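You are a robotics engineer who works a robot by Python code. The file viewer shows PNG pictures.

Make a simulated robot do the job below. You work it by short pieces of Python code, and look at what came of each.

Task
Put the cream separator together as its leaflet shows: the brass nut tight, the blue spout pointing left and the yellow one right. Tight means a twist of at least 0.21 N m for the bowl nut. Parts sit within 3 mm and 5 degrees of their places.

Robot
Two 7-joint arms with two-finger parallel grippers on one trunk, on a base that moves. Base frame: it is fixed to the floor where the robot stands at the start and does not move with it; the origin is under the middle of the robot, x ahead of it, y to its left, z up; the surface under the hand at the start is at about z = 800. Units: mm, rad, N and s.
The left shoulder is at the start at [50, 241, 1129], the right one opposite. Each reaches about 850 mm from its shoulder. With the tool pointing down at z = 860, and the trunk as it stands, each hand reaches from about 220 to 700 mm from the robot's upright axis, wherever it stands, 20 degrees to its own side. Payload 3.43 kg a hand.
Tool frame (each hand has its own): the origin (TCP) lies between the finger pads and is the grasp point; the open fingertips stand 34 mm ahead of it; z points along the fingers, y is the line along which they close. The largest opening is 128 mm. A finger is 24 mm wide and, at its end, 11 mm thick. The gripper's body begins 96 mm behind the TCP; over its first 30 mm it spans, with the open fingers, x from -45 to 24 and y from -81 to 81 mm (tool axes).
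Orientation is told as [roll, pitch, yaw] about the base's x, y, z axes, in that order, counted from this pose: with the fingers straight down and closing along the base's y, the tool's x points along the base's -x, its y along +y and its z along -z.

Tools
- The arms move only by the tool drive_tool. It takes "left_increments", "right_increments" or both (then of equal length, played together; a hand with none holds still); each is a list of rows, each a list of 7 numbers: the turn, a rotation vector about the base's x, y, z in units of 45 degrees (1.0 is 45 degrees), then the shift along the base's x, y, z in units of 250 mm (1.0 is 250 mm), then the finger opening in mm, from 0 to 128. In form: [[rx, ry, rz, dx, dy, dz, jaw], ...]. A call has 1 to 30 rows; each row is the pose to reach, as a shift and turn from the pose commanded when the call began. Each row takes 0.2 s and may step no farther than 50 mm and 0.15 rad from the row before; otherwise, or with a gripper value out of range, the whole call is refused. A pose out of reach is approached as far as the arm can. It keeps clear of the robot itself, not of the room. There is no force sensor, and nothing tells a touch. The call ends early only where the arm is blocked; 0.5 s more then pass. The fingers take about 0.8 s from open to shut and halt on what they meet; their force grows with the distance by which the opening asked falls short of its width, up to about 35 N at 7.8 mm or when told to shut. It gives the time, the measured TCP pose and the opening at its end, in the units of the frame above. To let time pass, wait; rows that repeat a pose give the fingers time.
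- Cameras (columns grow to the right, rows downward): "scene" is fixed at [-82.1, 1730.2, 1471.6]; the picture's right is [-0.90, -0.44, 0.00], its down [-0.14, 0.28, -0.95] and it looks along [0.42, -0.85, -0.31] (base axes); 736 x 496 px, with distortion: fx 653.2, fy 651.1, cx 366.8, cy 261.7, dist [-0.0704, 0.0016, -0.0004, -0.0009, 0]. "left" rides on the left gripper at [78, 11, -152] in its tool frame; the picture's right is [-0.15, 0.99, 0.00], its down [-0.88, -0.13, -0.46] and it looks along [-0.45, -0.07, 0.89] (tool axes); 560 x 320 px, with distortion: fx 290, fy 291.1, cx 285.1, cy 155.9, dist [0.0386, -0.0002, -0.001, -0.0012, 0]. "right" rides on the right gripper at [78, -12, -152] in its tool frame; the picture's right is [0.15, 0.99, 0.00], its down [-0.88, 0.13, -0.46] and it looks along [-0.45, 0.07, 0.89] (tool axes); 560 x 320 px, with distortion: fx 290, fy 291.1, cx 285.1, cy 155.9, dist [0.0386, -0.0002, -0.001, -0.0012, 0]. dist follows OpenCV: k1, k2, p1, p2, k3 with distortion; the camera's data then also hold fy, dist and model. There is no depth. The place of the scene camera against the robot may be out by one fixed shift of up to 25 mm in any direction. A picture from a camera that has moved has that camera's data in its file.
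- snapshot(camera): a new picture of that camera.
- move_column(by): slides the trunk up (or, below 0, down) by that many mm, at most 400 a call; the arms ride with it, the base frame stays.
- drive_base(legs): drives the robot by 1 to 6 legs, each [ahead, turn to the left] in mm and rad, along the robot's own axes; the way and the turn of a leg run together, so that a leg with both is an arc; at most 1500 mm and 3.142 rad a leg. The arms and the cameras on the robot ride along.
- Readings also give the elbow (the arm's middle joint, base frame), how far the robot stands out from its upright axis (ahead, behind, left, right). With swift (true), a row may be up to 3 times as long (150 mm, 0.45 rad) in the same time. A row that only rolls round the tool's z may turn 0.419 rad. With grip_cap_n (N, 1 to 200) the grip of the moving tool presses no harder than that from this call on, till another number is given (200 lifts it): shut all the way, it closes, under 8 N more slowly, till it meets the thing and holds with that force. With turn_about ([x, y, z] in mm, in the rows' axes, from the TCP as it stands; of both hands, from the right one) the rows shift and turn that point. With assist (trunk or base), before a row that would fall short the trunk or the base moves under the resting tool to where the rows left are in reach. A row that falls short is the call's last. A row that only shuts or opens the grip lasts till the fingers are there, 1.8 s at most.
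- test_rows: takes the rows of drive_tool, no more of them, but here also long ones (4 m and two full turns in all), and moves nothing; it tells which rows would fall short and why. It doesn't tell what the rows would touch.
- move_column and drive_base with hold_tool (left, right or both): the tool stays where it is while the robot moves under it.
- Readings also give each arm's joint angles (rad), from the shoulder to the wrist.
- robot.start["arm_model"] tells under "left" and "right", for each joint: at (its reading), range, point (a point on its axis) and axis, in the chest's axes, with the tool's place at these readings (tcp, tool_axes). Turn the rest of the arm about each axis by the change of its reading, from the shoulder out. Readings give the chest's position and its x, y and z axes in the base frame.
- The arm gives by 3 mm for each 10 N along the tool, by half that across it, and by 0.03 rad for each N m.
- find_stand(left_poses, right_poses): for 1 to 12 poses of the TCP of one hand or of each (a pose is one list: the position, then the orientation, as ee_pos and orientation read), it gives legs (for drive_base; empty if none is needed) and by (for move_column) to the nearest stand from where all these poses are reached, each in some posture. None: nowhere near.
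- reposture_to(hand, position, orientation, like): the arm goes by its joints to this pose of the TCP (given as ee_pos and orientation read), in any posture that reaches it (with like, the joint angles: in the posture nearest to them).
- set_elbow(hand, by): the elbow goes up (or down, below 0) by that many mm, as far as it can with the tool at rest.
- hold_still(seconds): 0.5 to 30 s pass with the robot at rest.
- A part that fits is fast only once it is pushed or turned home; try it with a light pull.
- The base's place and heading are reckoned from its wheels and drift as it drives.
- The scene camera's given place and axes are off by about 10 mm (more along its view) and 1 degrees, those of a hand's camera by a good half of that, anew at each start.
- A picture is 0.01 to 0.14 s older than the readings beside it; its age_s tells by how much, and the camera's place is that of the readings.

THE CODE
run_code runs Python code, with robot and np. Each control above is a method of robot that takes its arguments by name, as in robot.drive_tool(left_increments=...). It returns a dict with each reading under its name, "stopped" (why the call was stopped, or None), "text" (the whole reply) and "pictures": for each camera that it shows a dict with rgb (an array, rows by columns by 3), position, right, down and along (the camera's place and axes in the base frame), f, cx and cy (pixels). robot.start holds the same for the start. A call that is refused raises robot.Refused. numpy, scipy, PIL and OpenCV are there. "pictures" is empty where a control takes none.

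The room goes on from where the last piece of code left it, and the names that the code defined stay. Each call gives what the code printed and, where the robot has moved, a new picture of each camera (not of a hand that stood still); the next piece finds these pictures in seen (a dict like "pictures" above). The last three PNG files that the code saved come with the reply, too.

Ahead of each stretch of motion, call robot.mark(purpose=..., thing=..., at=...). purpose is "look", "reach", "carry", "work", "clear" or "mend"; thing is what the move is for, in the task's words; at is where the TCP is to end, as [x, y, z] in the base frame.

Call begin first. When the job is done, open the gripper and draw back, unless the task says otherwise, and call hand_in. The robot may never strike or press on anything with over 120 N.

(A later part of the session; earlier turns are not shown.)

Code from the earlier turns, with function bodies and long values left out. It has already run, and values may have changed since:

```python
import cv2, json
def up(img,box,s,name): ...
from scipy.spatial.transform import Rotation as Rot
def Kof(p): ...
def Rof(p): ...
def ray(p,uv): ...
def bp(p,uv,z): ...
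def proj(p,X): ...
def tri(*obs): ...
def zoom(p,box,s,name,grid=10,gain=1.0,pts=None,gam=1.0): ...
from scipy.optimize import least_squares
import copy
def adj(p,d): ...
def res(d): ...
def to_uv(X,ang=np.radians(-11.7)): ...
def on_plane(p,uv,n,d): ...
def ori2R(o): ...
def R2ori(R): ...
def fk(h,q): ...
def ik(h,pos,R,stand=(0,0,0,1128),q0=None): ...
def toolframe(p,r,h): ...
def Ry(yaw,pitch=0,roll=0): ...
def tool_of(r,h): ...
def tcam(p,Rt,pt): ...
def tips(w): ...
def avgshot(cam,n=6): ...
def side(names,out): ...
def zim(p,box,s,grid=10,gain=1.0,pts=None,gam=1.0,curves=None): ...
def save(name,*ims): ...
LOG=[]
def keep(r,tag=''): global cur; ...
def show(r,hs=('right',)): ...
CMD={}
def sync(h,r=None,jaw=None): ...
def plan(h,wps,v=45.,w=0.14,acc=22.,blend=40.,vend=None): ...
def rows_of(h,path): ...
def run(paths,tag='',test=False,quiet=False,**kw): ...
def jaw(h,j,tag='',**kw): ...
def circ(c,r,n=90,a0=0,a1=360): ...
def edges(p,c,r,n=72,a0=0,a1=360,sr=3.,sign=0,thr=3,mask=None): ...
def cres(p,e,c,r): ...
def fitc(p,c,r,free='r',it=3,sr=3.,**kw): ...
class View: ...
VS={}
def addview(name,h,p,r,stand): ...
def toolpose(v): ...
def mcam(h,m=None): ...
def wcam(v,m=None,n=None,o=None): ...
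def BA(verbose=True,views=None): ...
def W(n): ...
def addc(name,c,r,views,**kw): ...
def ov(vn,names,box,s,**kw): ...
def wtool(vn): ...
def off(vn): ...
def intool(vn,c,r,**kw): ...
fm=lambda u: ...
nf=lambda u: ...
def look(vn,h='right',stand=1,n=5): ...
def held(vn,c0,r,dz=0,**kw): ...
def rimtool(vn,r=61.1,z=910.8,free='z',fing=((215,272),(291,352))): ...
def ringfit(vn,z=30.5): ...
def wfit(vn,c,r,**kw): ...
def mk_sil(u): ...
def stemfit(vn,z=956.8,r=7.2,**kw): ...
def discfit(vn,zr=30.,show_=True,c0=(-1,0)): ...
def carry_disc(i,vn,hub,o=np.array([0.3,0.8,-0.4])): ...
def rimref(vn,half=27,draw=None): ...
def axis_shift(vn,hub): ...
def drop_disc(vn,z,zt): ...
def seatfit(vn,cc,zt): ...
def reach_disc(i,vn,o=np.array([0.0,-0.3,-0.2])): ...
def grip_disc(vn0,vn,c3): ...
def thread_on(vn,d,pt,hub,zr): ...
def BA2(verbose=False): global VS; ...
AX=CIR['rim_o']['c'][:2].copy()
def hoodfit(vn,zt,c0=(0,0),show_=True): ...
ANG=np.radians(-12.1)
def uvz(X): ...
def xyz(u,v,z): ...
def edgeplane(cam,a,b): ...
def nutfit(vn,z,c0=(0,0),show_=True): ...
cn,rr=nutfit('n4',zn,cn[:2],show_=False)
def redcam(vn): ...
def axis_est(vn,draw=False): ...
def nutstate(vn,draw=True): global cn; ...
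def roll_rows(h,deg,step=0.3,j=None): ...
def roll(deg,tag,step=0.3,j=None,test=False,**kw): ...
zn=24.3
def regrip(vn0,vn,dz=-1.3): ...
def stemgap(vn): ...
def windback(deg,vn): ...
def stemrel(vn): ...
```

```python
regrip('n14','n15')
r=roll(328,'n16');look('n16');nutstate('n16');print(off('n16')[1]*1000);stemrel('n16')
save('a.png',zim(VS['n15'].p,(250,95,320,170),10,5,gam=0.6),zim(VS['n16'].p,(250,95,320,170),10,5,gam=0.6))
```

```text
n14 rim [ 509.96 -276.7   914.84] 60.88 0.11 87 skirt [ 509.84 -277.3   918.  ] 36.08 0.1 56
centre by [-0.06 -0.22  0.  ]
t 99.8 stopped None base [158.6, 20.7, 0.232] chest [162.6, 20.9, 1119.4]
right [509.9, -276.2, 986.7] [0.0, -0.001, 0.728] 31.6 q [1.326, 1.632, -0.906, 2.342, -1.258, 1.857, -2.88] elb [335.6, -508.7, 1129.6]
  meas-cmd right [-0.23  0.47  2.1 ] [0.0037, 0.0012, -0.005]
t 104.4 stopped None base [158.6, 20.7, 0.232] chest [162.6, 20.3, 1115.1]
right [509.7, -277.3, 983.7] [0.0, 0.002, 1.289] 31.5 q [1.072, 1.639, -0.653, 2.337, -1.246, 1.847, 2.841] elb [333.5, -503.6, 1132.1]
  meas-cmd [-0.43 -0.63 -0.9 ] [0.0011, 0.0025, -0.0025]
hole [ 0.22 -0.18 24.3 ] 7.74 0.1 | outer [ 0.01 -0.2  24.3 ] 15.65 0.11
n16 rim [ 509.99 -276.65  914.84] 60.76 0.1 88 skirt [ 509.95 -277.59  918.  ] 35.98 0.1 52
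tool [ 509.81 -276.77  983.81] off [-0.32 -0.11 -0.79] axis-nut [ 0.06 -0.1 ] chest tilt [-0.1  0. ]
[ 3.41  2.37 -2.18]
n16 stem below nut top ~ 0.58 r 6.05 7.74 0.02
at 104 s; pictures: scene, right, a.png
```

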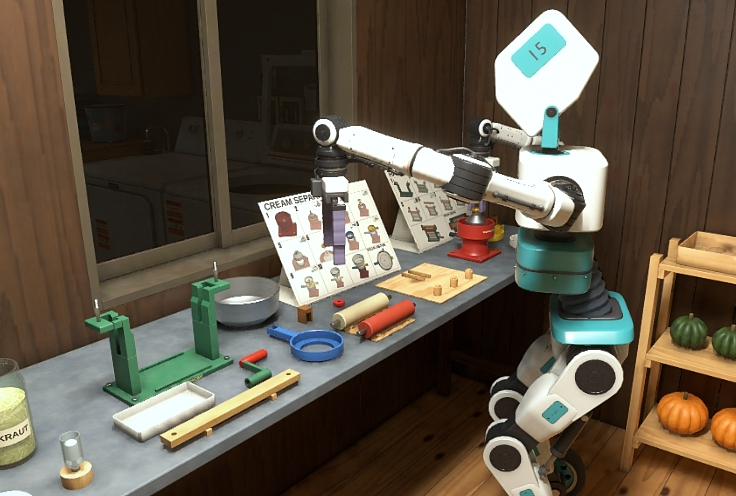

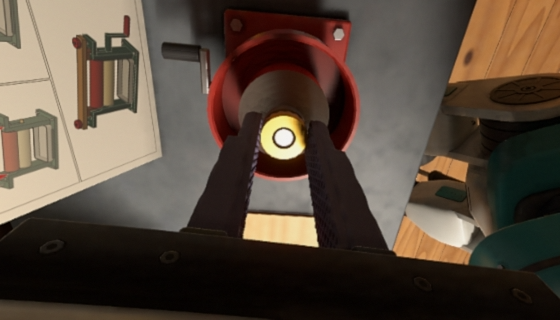

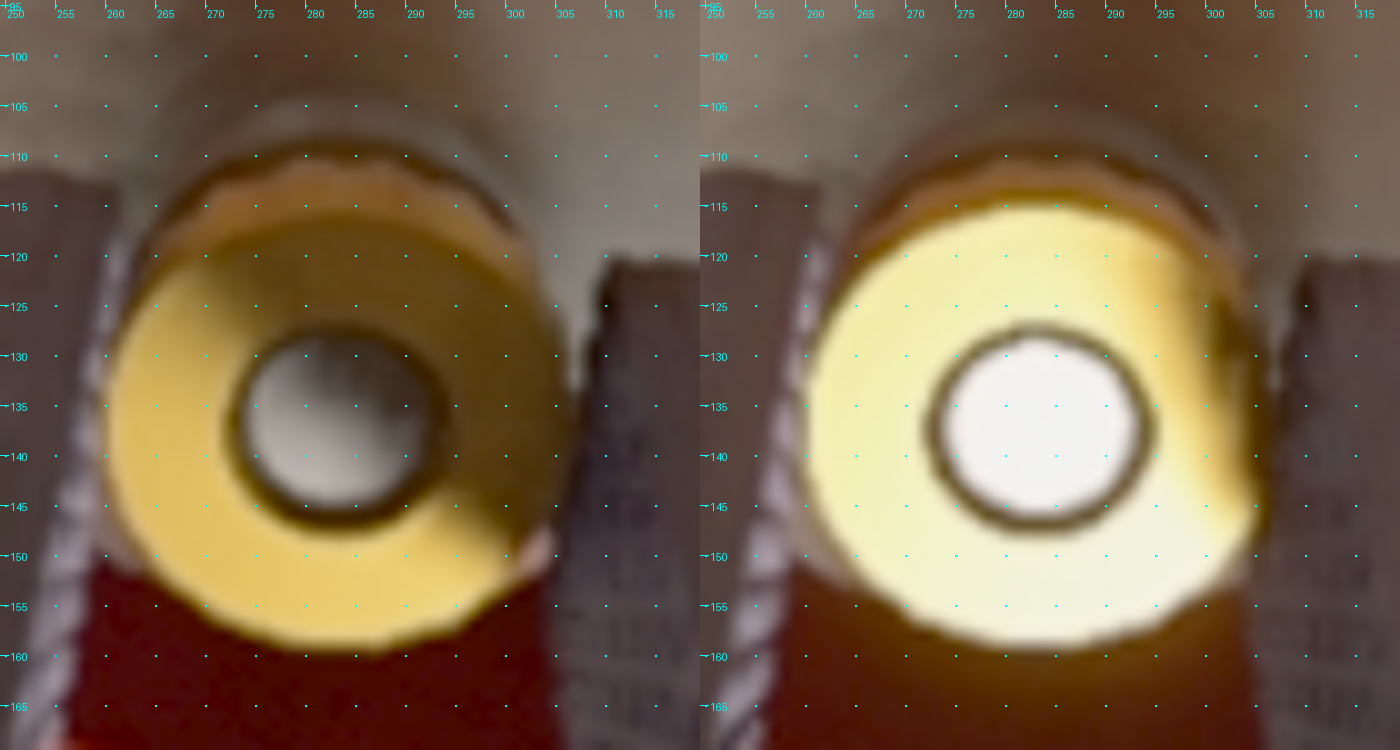

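```python
windback(328,'n17')
regrip('n17','n18',dz=-1.0);print(off('n18')[1]*1000)
r=roll(200,'n19');look('n19');nutstate('n19');print(off('n19')[1]*1000);stemrel('n19')
save('a.png',zim(VS['n18'].p,(250,95,320,170),10,5,gam=0.6),zim(VS['n19'].p,(250,95,320,170),10,5,gam=0.6))
```

```text
t 108.7 stopped None base [158.6, 20.7, 0.232] chest [163.7, 19.7, 1113.2]
right [508.8, -277.3, 985.2] [0.0, -0.002, 0.73] 46.2 q [1.134, 1.641, -0.702, 2.335, -1.241, 1.854, -2.889] elb [332.5, -506.1, 1128.8]
n17 rim [ 511.46 -276.35  914.84] 58.91 0.43 79 skirt [ 509.02 -276.65  918.  ] 36.2 0.13 54
centre by [1.   0.39 0.  ]
t 110.7 stopped None base [158.6, 20.7, 0.232] chest [163.2, 20.0, 1113.4]
right [509.1, -277.1, 985.2] [0.001, 0.002, 0.732] 31.6 q [1.129, 1.632, -0.7, 2.33, -1.243, 1.862, -2.887] elb [340.3, -504.3, 1130.5]
  meas-cmd right [-2.03 -0.82  1.6 ] [0.0024, 0.0042, -0.001]
[ 2.56  1.97 -0.93]
t 113.8 stopped None base [158.6, 20.7, 0.232] chest [163.5, 19.8, 1113.3]
right [510.8, -276.5, 983.0] [-0.001, -0.003, -2.759] 31.9 q [0.974, 1.641, -0.555, 2.334, -1.243, 1.843, 0.604] elb [334.6, -505.6, 1129.3]
  meas-cmd [-0.33 -0.22 -0.6 ] [0.0028, 0.0052, -0.0014]
hole [-0.1  -0.12 24.3 ] 7.81 0.11 | outer [-0.45 -0.19 24.3 ] 15.94 0.32
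n19 rim [ 510.57 -277.49  914.84] 59.82 0.25 85 skirt [ 509.76 -276.    918.  ] 36.12 0.1 57
tool [ 509.99 -275.73  982.61] off [-1.14  0.55 -1.  ] axis-nut [ 0.4  -1.08] chest tilt [ 0.  -0.1]
[2.35 4.79 0.75]
n19 stem below nut top ~ 1.92 r 6.96 7.81 0.02
at 114 s; pictures: scene, right, a.png
```

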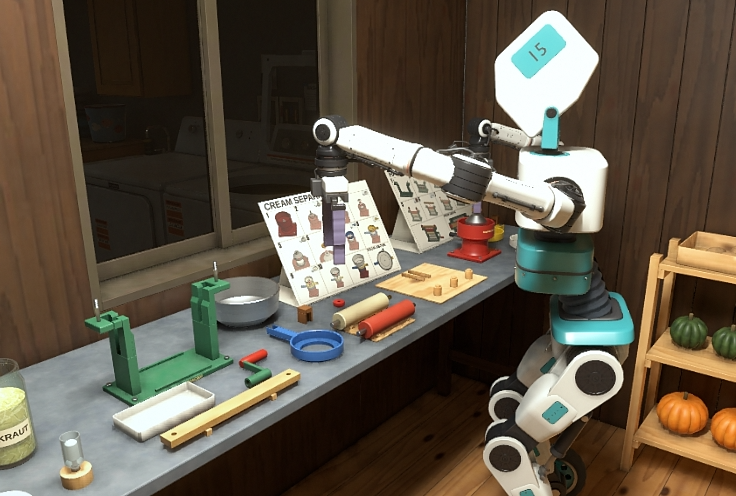

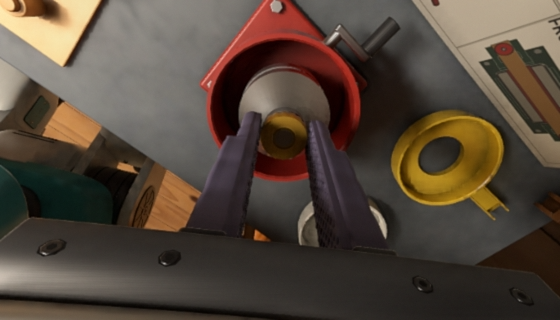

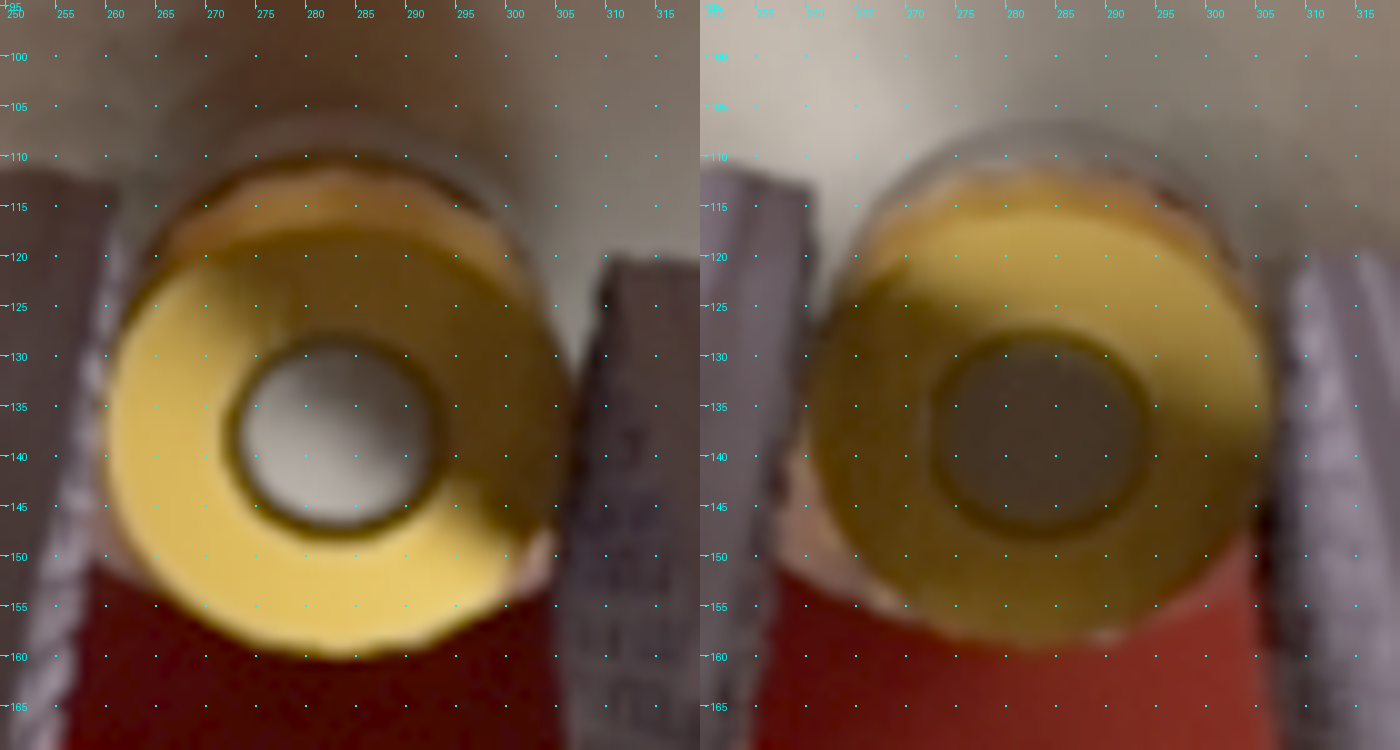

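```python
r=roll(128,'n20');look('n20');nutstate('n20');print(off('n20')[1]*1000);stemrel('n20')
save('a.png',zim(VS['n18'].p,(250,95,320,170),10,5,gam=0.6),zim(VS['n20'].p,(250,95,320,170),10,5,gam=0.6))
```

```text
t 116.3 stopped None base [158.6, 20.7, 0.232] chest [163.3, 19.7, 1113.3]
right [510.9, -276.6, 983.1] [0.007, 0.004, 1.296] 31.4 q [0.866, 1.649, -0.456, 2.33, -1.237, 1.834, 2.831] elb [338.6, -507.5, 1133.7]
  meas-cmd [-0.23 -0.32 -0.5 ] [0.0011, 0.0098, 0.0044]
hole [-0.   -0.12 24.3 ] 7.766 0.01 | outer [-0.12 -0.16 24.3 ] 15.7 0.1
n20 rim [ 510.04 -276.46  914.84] 60.74 0.1 90 skirt [ 510.27 -277.23  918.  ] 36.06 0.1 53
tool [ 510.71 -276.21  982.53] off [-0.41  0.08 -1.08] axis-nut [-0.47 -0.58] chest tilt [0.3 0. ]
[2.01 9.12 2.44]
n20 stem below nut top ~ 0.26 r 6.09 7.77 0.01
at 116 s; pictures: scene, right, a.png
```

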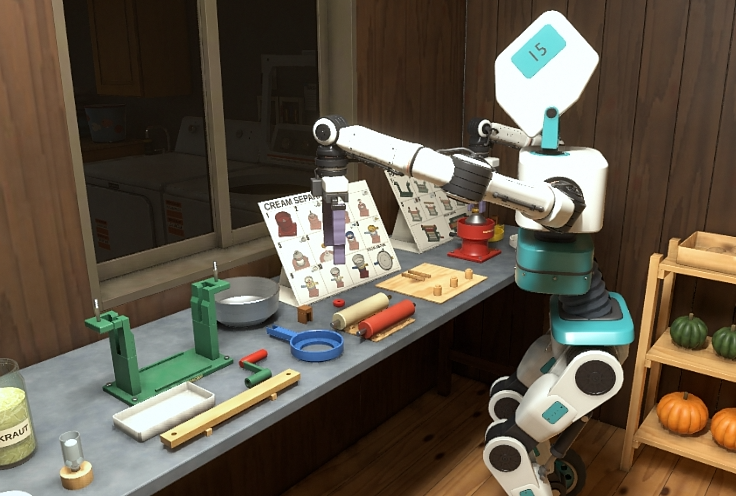

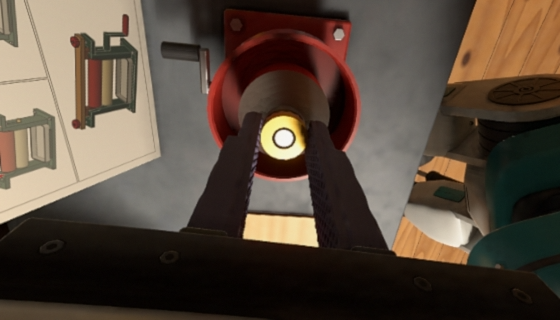

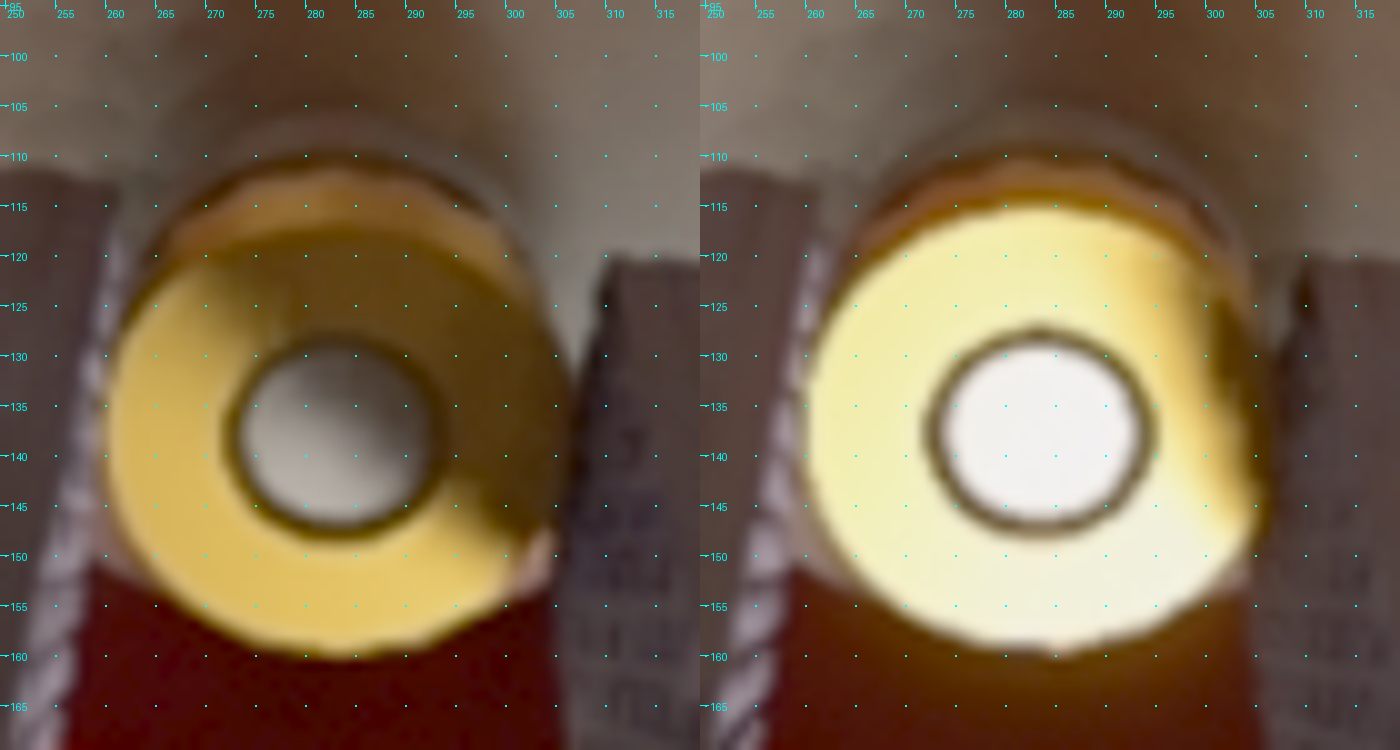

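```python
import matplotlib;matplotlib.use('Agg');import matplotlib.pyplot as plt
fig,ax=plt.subplots(2,1,figsize=(13,10))
for vn in('n9','n13','n16','n20'):
    img=VS[vn].p['rgb'].astype(float);g=img[:,281:286].mean(1)
    ax[0].plot(np.arange(100,165),g[100:165,0],'.-',label=vn);ax[1].plot(np.arange(100,120),g[100:120,0],'.-',label=vn)
    col=g[:,0]
    def dip(a,b):
        y=np.arange(a,b);w=np.clip(np.minimum(col[a],col[b-1])-col[a:b],0,None);return (w*y).sum()/w.sum(),w.sum()
    print(vn,'near gap',np.round(dip(123,132),2),'far gap',np.round(dip(141,152),2))
ax[0].legend();plt.savefig('a.png',dpi=90)
for tag,r in LOG:
    if tag in('n7','n8','n9','n10','n11','n12','n13','n14','n15','n16','n17','n18','n19','n20'):
        q=r['right_joint angles'];a,b,_=fk('right',q);Rc=np.array(r['chest axes']).T;Rcmd=r['cmd']['right']['R']
        f=lambda R:round(Rot.from_matrix(R@Rcmd.T).as_rotvec()[2]*1000,1)
        print(tag,'ee',f(ori2R(r['right_orientation'])),'cam',f(toolpose(VS[tag])[0]) if tag in VS else None,'fk',f(Rc@b),'w',r['right_gripper_width'])
```

```text
Traceback (most recent call last):
  File "code84", line 2, in <module>
    import matplotlib;matplotlib.use('Agg');import matplotlib.pyplot as plt
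    ^^^^^^^^^^^^^^^^^
ModuleNotFoundError: No module named 'matplotlib'
at 116 s; pictures: none, as the robot has not moved
```

```python
for vn in('n9','n13','n16','n20'):
    img=VS[vn].p['rgb'].astype(float);g=img[:,281:286].mean(1);col=g[:,1]
    def dip(a,b):
        y=np.arange(a,b);w=np.clip(np.minimum(col[a],col[b-1])-col[a:b],0,None);return (w*y).sum()/w.sum(),w.sum()
    print(vn,'near gap',np.round(dip(123,132),2),'far gap',np.round(dip(141,152),2),'\n   ',g[102:117,0].round().astype(int))
for tag,r in LOG:
    if tag in('n7','n8','n9','n10','n11','n12','n13','n14','n15','n16','n17','n18','n19','n20'):
        q=r['right_joint angles'];a,b,_=fk('right',q);Rc=np.array(r['chest axes']).T;Rcmd=r['cmd']['right']['R']
        f=lambda R:round(Rot.from_matrix(R@Rcmd.T).as_rotvec()[2]*1000,1)
        print(tag,'ee',f(ori2R(r['right_orientation'])),'cam',f(toolpose(VS[tag])[0]) if tag in VS else None,'fk',f(Rc@b),'w',r['right_gripper_width'])
# yaw and height from the background, against n16
def bgpose(vn,ref):
    a=cv2.cvtColor(VS[ref].p['rgb'],cv2.COLOR_RGB2GRAY);b=cv2.cvtColor(VS[vn].p['rgb'],cv2.COLOR_RGB2GRAY)
    m=np.zeros_like(a);m[3:185,3:200]=255;m[3:60,200:400]=255
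    p0=cv2.goodFeaturesToTrack(a,200,0.02,6,mask=m);p1,st,_=cv2.calcOpticalFlowPyrLK(a,b,p0,None,winSize=(13,13));ok=st.ravel()==1
    p0=p0.reshape(-1,2)[ok];p1=p1.reshape(-1,2)[ok];cam=W(ref)
    # leaflet plane or plate
    n=np.r_[np.cos(ANG)*-0.866,np.sin(ANG)*-0.866,0.5];d=n@xyz(704.2,-61,803)
    X=np.where((p0[:,0]<160)[:,None],on_plane(cam,p0,n,d),bp(cam,p0,815));keep_=(p0[:,0]<155)|((p0[:,0]>222)&(p0[:,1]<42)&((p0[:,0]<245)|(p0[:,0]>328)))
    X=X[keep_];p1=p1[keep_];Rt,pt=wtool(ref)
    def rs(x):
        q=adj(cam,np.r_[0,0,0,x[3:]]);q['position']=pt+x[:3]+Rot.from_rotvec(x[3:]).apply(cam['position']-pt);return (proj(q,X)-p1).ravel()
    s=least_squares(rs,np.zeros(6),loss='soft_l1',f_scale=.1);return s.x[:3],s.x[3:]*1000,len(X),np.median(np.abs(s.fun))
for vn in('n9','n13','n20'):print(vn,bgpose(vn,'n16'))
```

```text
n9 near gap [126.34  17.6 ] far gap [145.02 826.8 ] 
    [ 39  39  40  42  43  40  42  48  64  80  86  81 121 209 236]
n13 near gap [127.6 141.4] far gap [146.65 757.8 ] 
    [ 39  38  41  45  48  48  44  40  47  69  90  97  96 121 200]
n16 near gap [127.85 326.4 ] far gap [146.92 490.8 ] 
    [ 40  39  39  43  47  49  47  43  46  65  84  90  84 126 221]
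n20 near gap [128.23 384.4 ] far gap [147.29 425.8 ] 
    [ 40  38  37  41  46  48  49  45  46  67  84  92  89 125 213]
n7 ee -0.0 cam -1.0 fk -2.0 w 31.7
n8 ee -2.6 cam -3.0 fk -4.0 w 31.7
n9 ee -1.5 cam -1.3 fk -1.7 w 31.3
n10 ee -1.5 cam None fk -2.3 w 46.4
n11 ee 1.0 cam 2.2 fk 0.9 w 46.4
n12 ee 1.0 cam 2.3 fk 1.2 w 31.3
n13 ee -1.5 cam -2.8 fk -2.6 w 31.3
n14 ee 2.0 cam 1.5 fk 1.4 w 46.2
n15 ee -5.0 cam -0.9 fk -4.0 w 31.6
n16 ee -2.5 cam -2.2 fk -2.1 w 31.5
n17 ee -3.0 cam -1.7 fk -0.6 w 46.2
n18 ee -1.0 cam -0.9 fk 0.5 w 31.6
n19 ee -1.4 cam 0.8 fk 0.7 w 31.9
n20 ee 4.4 cam 2.4 fk 3.6 w 31.4
n9 (array([ 0.15, -1.08,  4.37]), array([1.85, 1.66, 0.86]), 66, np.float64(0.05333871705821025))
n13 (array([-0.48, -0.  ,  1.52]), array([-1.11, -4.77,  0.86]), 66, np.float64(0.04286025600411847))
n20 (array([ 0.9 ,  0.3 , -1.12]), array([-0.67,  6.92,  4.93]), 66, np.float64(0.04200675444508306))
at 116 s; pictures: none, as the robot has not moved
```

```python
r=jaw('right',46,'n21');look('n21');print('spring-back',bgpose('n21','n20'))
r=roll(-200,'n22',step=0.4,j=46);look('n22');nutstate('n22');print(off('n22')[1]*1000)
```

```text
t 117.1 stopped None base [161.9, 20.0, 0.234] chest [163.5, 19.8, 1113.3]
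right [510.9, -276.6, 983.1] [0.0, -0.002, 1.294] 46.6 q [0.867, 1.667, -0.461, 2.335, -1.236, 1.813, 2.824] elb [330.7, -507.6, 1140.7]
  meas-cmd right [-0.23 -0.32 -0.5 ] [0.0049, 0.0015, 0.0025]
spring-back (array([-0.05, -0.03, -0.03]), array([ 4.24, -8.3 ,  0.44]), 65, np.float64(0.04818552028873313))
t 119.6 stopped None base [161.8, 20.0, 0.234] chest [162.5, 20.0, 1111.6]
right [509.5, -276.2, 984.1] [0.005, -0.006, -1.501] 46.6 q [0.93, 1.651, -0.508, 2.339, -1.239, 1.838, -0.654] elb [336.6, -504.8, 1135.2]
  meas-cmd [-1.63  0.08  0.5 ] [-0.0026, -0.0034, 0.0]
hole [ 0.87 -0.25 24.3 ] 7.846 0.1 | outer [ 1.18  0.01 24.3 ] 15.98 0.12
n22 rim [ 509.68 -276.35  914.84] 61.08 0.28 84 skirt [ 509.48 -275.85  918.  ] 36.17 0.09 54
tool [ 509.74 -275.62  983.84] off [-1.39  0.66  0.24] axis-nut [ 0.01 -1.17] chest tilt [0.1 0. ]
[-2.13 -3.07  2.95]
at 120 s; pictures: scene, right, a.png
```

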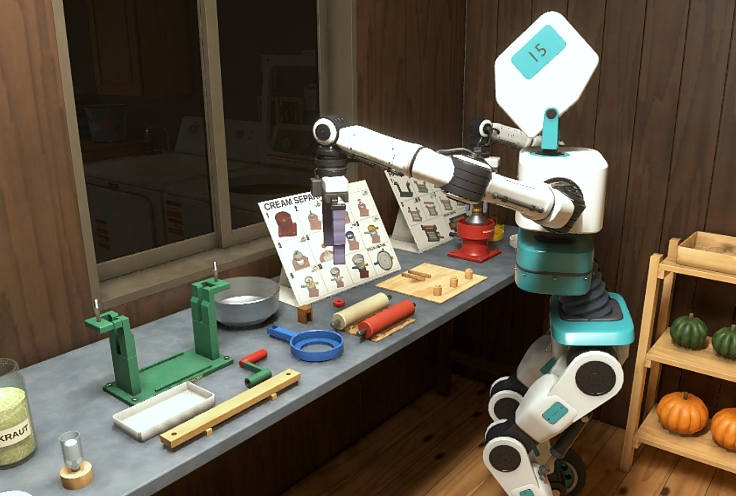

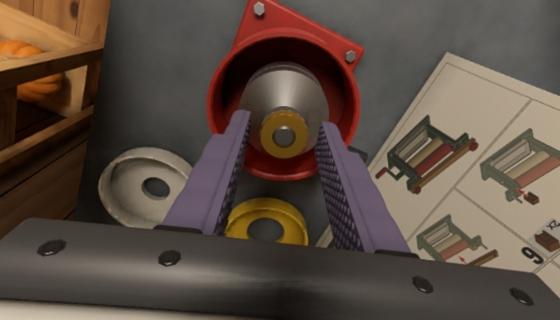

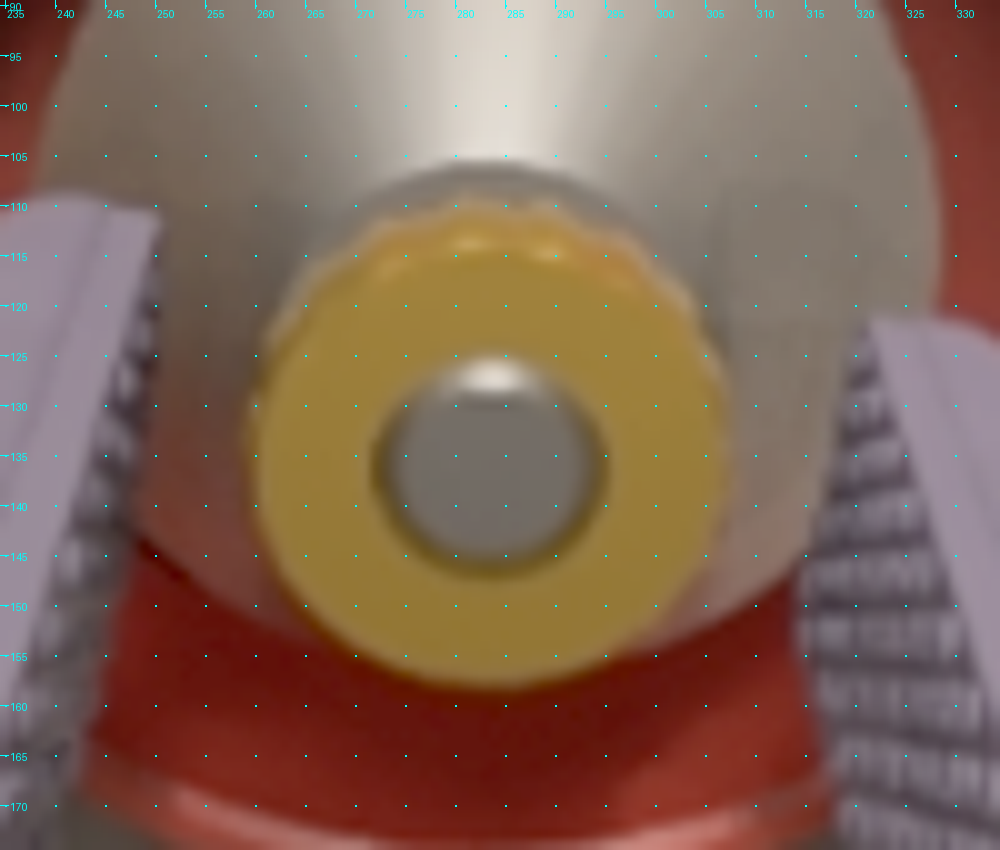

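```python
c=CMD['right'];Rt,pt=wtool('n22');d=Rt@np.array([0.6,-0.1,0]);d[2]=0
r=run({'right':[(c['p']+d,c['R'],0),(c['p']+d,c['R'],0)][:1]},'n23',grip_cap_n=200);look('n23')
def twist(vn):
    r=VS[vn].r;q=r['right_joint angles'];a,b,_=fk('right',q);Rc=np.array(r['chest axes']).T;Rcmd=r['cmd']['right']['R']
    f=lambda R:round(Rot.from_matrix(R@Rcmd.T).as_rotvec()[2]*1000,1)
    print(vn,'lag mrad: ee',f(ori2R(r['right_orientation'])),'cam',f(toolpose(VS[vn])[0]),'fk',f(Rc@b),'w',r['right_gripper_width'],'z',round(wtool(vn)[1][2],2))
twist('n23')
r=roll(63,'n24',step=0.2);look('n24');twist('n24')
save('a.png',zim(VS['n23'].p,(250,95,320,170),10,5,gam=0.6),zim(VS['n24'].p,(250,95,320,170),10,5,gam=0.6))
```

```text
t 120.5 stopped None base [161.8, 20.0, 0.234] chest [162.6, 20.0, 1111.7]
right [510.0, -275.9, 984.0] [0.005, -0.003, -1.497] 31.6 q [0.93, 1.648, -0.506, 2.339, -1.239, 1.84, -0.654] elb [336.7, -505.7, 1134.1]
  meas-cmd right [-0.98 -0.21  0.4 ] [0.0004, -0.0032, 0.004]
n23 lag mrad: ee 4.0 cam 3.4 fk 4.1 w 31.6 z 983.79
t 122.3 stopped None base [161.8, 20.0, 0.234] chest [162.6, 20.1, 1111.6]
right [510.8, -275.8, 983.5] [0.004, -0.004, -2.582] 31.5 q [0.878, 1.637, -0.454, 2.332, -1.241, 1.85, 0.438] elb [337.9, -505.2, 1132.9]
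  meas-cmd [-0.18 -0.11 -0.1 ] [-0.0025, 0.0033, 0.0185]
n24 lag mrad: ee 18.5 cam 16.4 fk 15.7 w 31.5 z 983.56
at 122 s; pictures: scene, right, a.png
```

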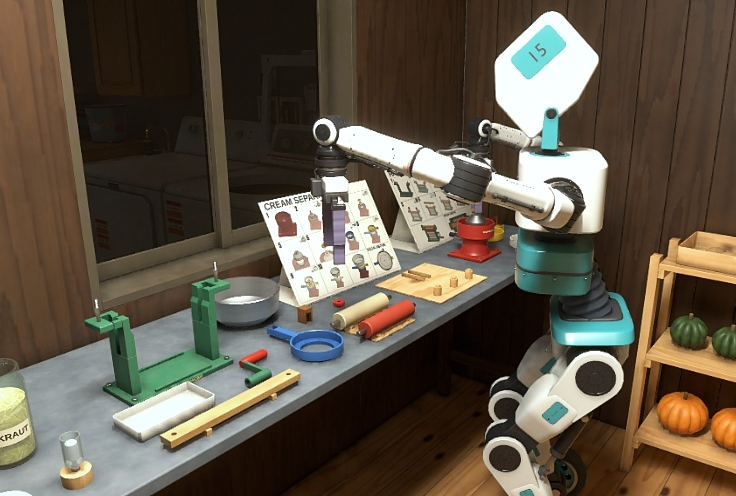

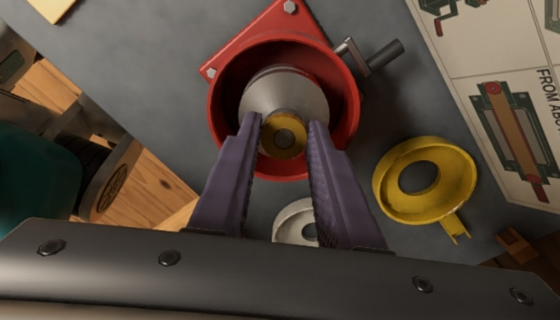

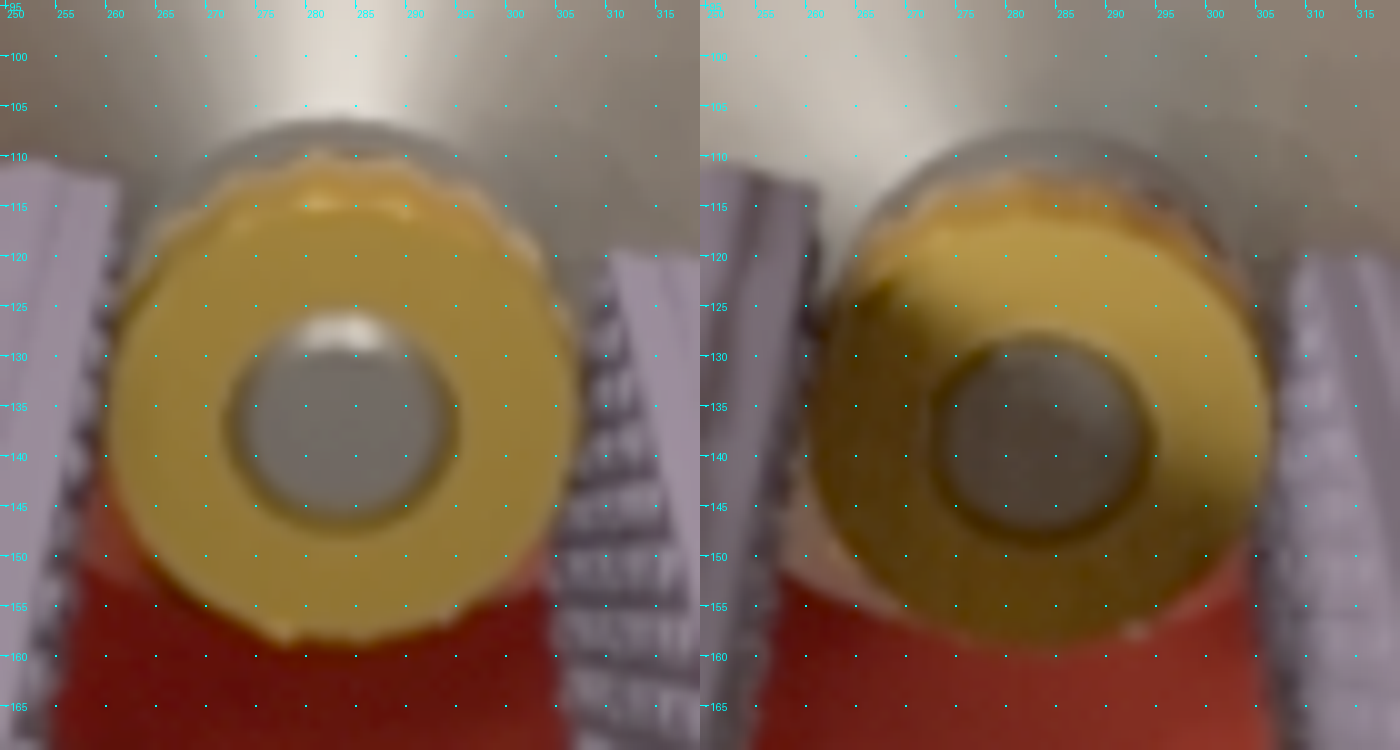

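```python
robot.mark(purpose='clear',thing='brass nut',at=[AX[0],AX[1],1020])
r=jaw('right',46,'n25');look('n25');twist('n25')
a=cv2.cvtColor(VS['n24'].p['rgb'],cv2.COLOR_RGB2GRAY);b=cv2.cvtColor(VS['n25'].p['rgb'],cv2.COLOR_RGB2GRAY)
m=np.zeros_like(a);m[3:215,385:555]=255;m[3:85,190:400]=255;m[3:30,20:80]=255
p0=cv2.goodFeaturesToTrack(a,200,0.02,6,mask=m);p1,st,_=cv2.calcOpticalFlowPyrLK(a,b,p0,None,winSize=(13,13));ok=st.ravel()==1
p0=p0.reshape(-1,2)[ok];p1=p1.reshape(-1,2)[ok];cam=W('n24');X=bp(cam,p0,815);Rt,pt=wtool('n24')
def rs(x):
    q=adj(cam,np.r_[0,0,0,x[3:]]);q['position']=pt+x[:3]+Rot.from_rotvec(x[3:]).apply(cam['position']-pt);return np.r_[(proj(q,X)-p1).ravel(),x[:3]*0.05]
s=least_squares(rs,np.zeros(6),loss='soft_l1',f_scale=.1);print('spring-back',s.x[:3],s.x[3:]*1000,len(X),np.median(np.abs(s.fun)))
save('a.png',zim(VS['n24'].p,(250,95,320,170),10,5,gam=0.6),zim(VS['n25'].p,(250,95,320,170),10,5,gam=0.6))
sc=avgshot('scene',6);save('b.png',zim(sc,(445,190,510,262),12,10))
```

```text
t 123.0 stopped None base [161.9, 20.0, 0.234] chest [162.6, 20.0, 1111.7]
right [512.0, -277.7, 983.2] [0.004, 0.003, -2.602] 46.8 q [0.878, 1.658, -0.461, 2.335, -1.237, 1.827, 0.442] elb [333.4, -506.8, 1137.6]
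  meas-cmd right [ 1.02 -2.01 -0.4 ] [0.0011, -0.0026, -0.0015]
n25 lag mrad: ee -1.5 cam 0.1 fk -1.1 w 46.8 z 983.65
spring-back [-0.01 -1.57  0.56] [  4.49  -9.41 -18.89] 89 0.17273959379443227
at 123 s; pictures: scene, right, a.png, b.png
```

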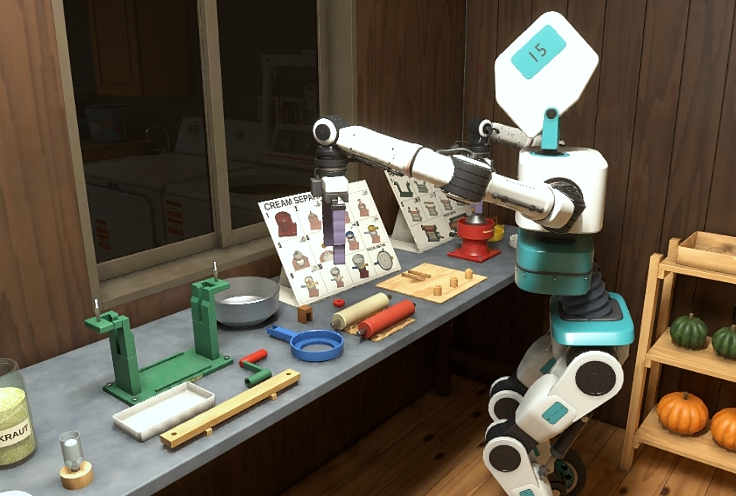

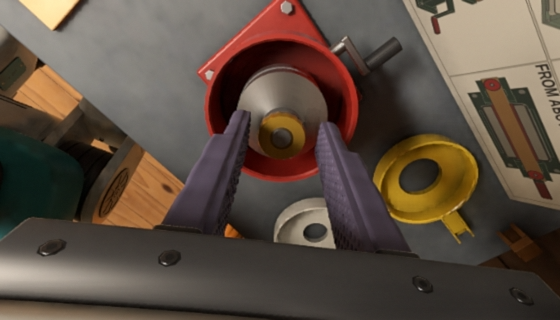

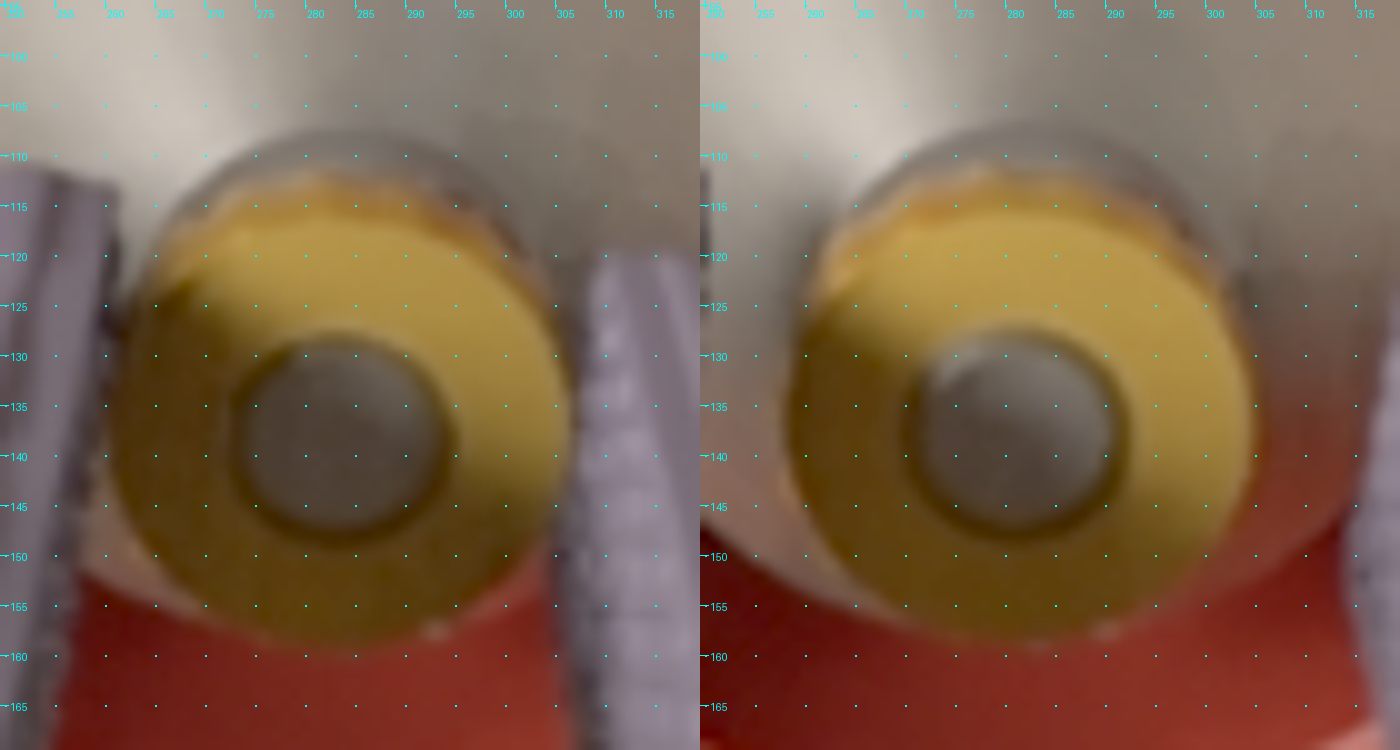

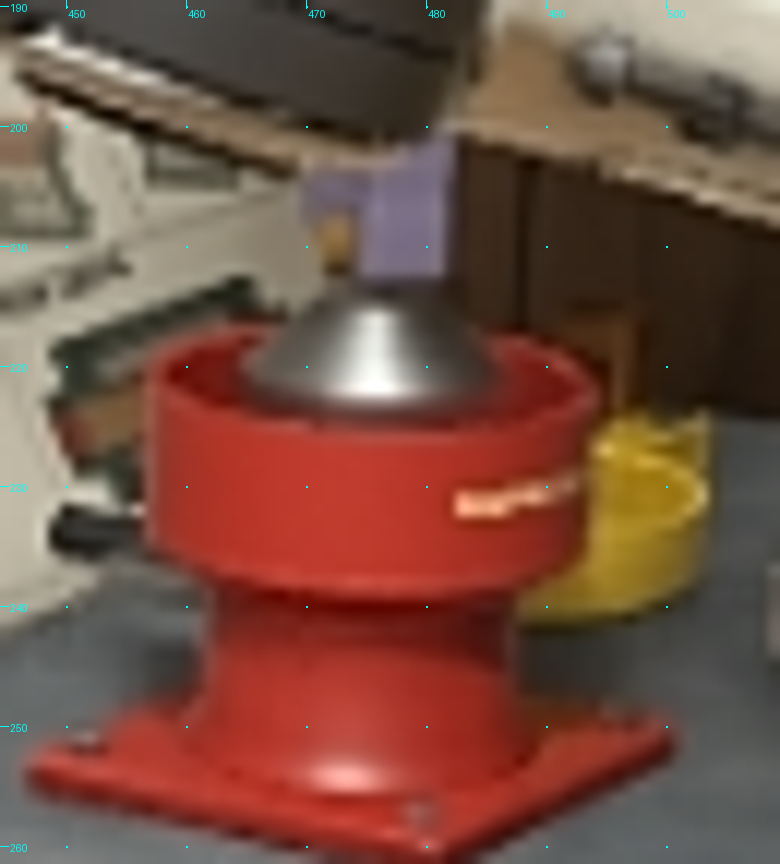

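```python
save('a.png',zim(VS['n25'].p,(365,125,490,250),8,10,gam=0.8),zim(VS['n8'].p,(70,115,200,225),7,10,gam=0.8))
save('b.png',zim(VS['Al'].p,(410,25,530,145),8,10,gam=0.8),zim(VS['Bl'].p,(222,52,352,192),7,10,gam=0.8))
save('c.png',zim(VS['Al'].p,(325,160,450,245),6,10,gam=0.8),zim(VS['Rr'].p,(0,50,165,185),6,10,gam=0.8))
```

```text
at 123 s; pictures: a.png, b.png, c.png
```

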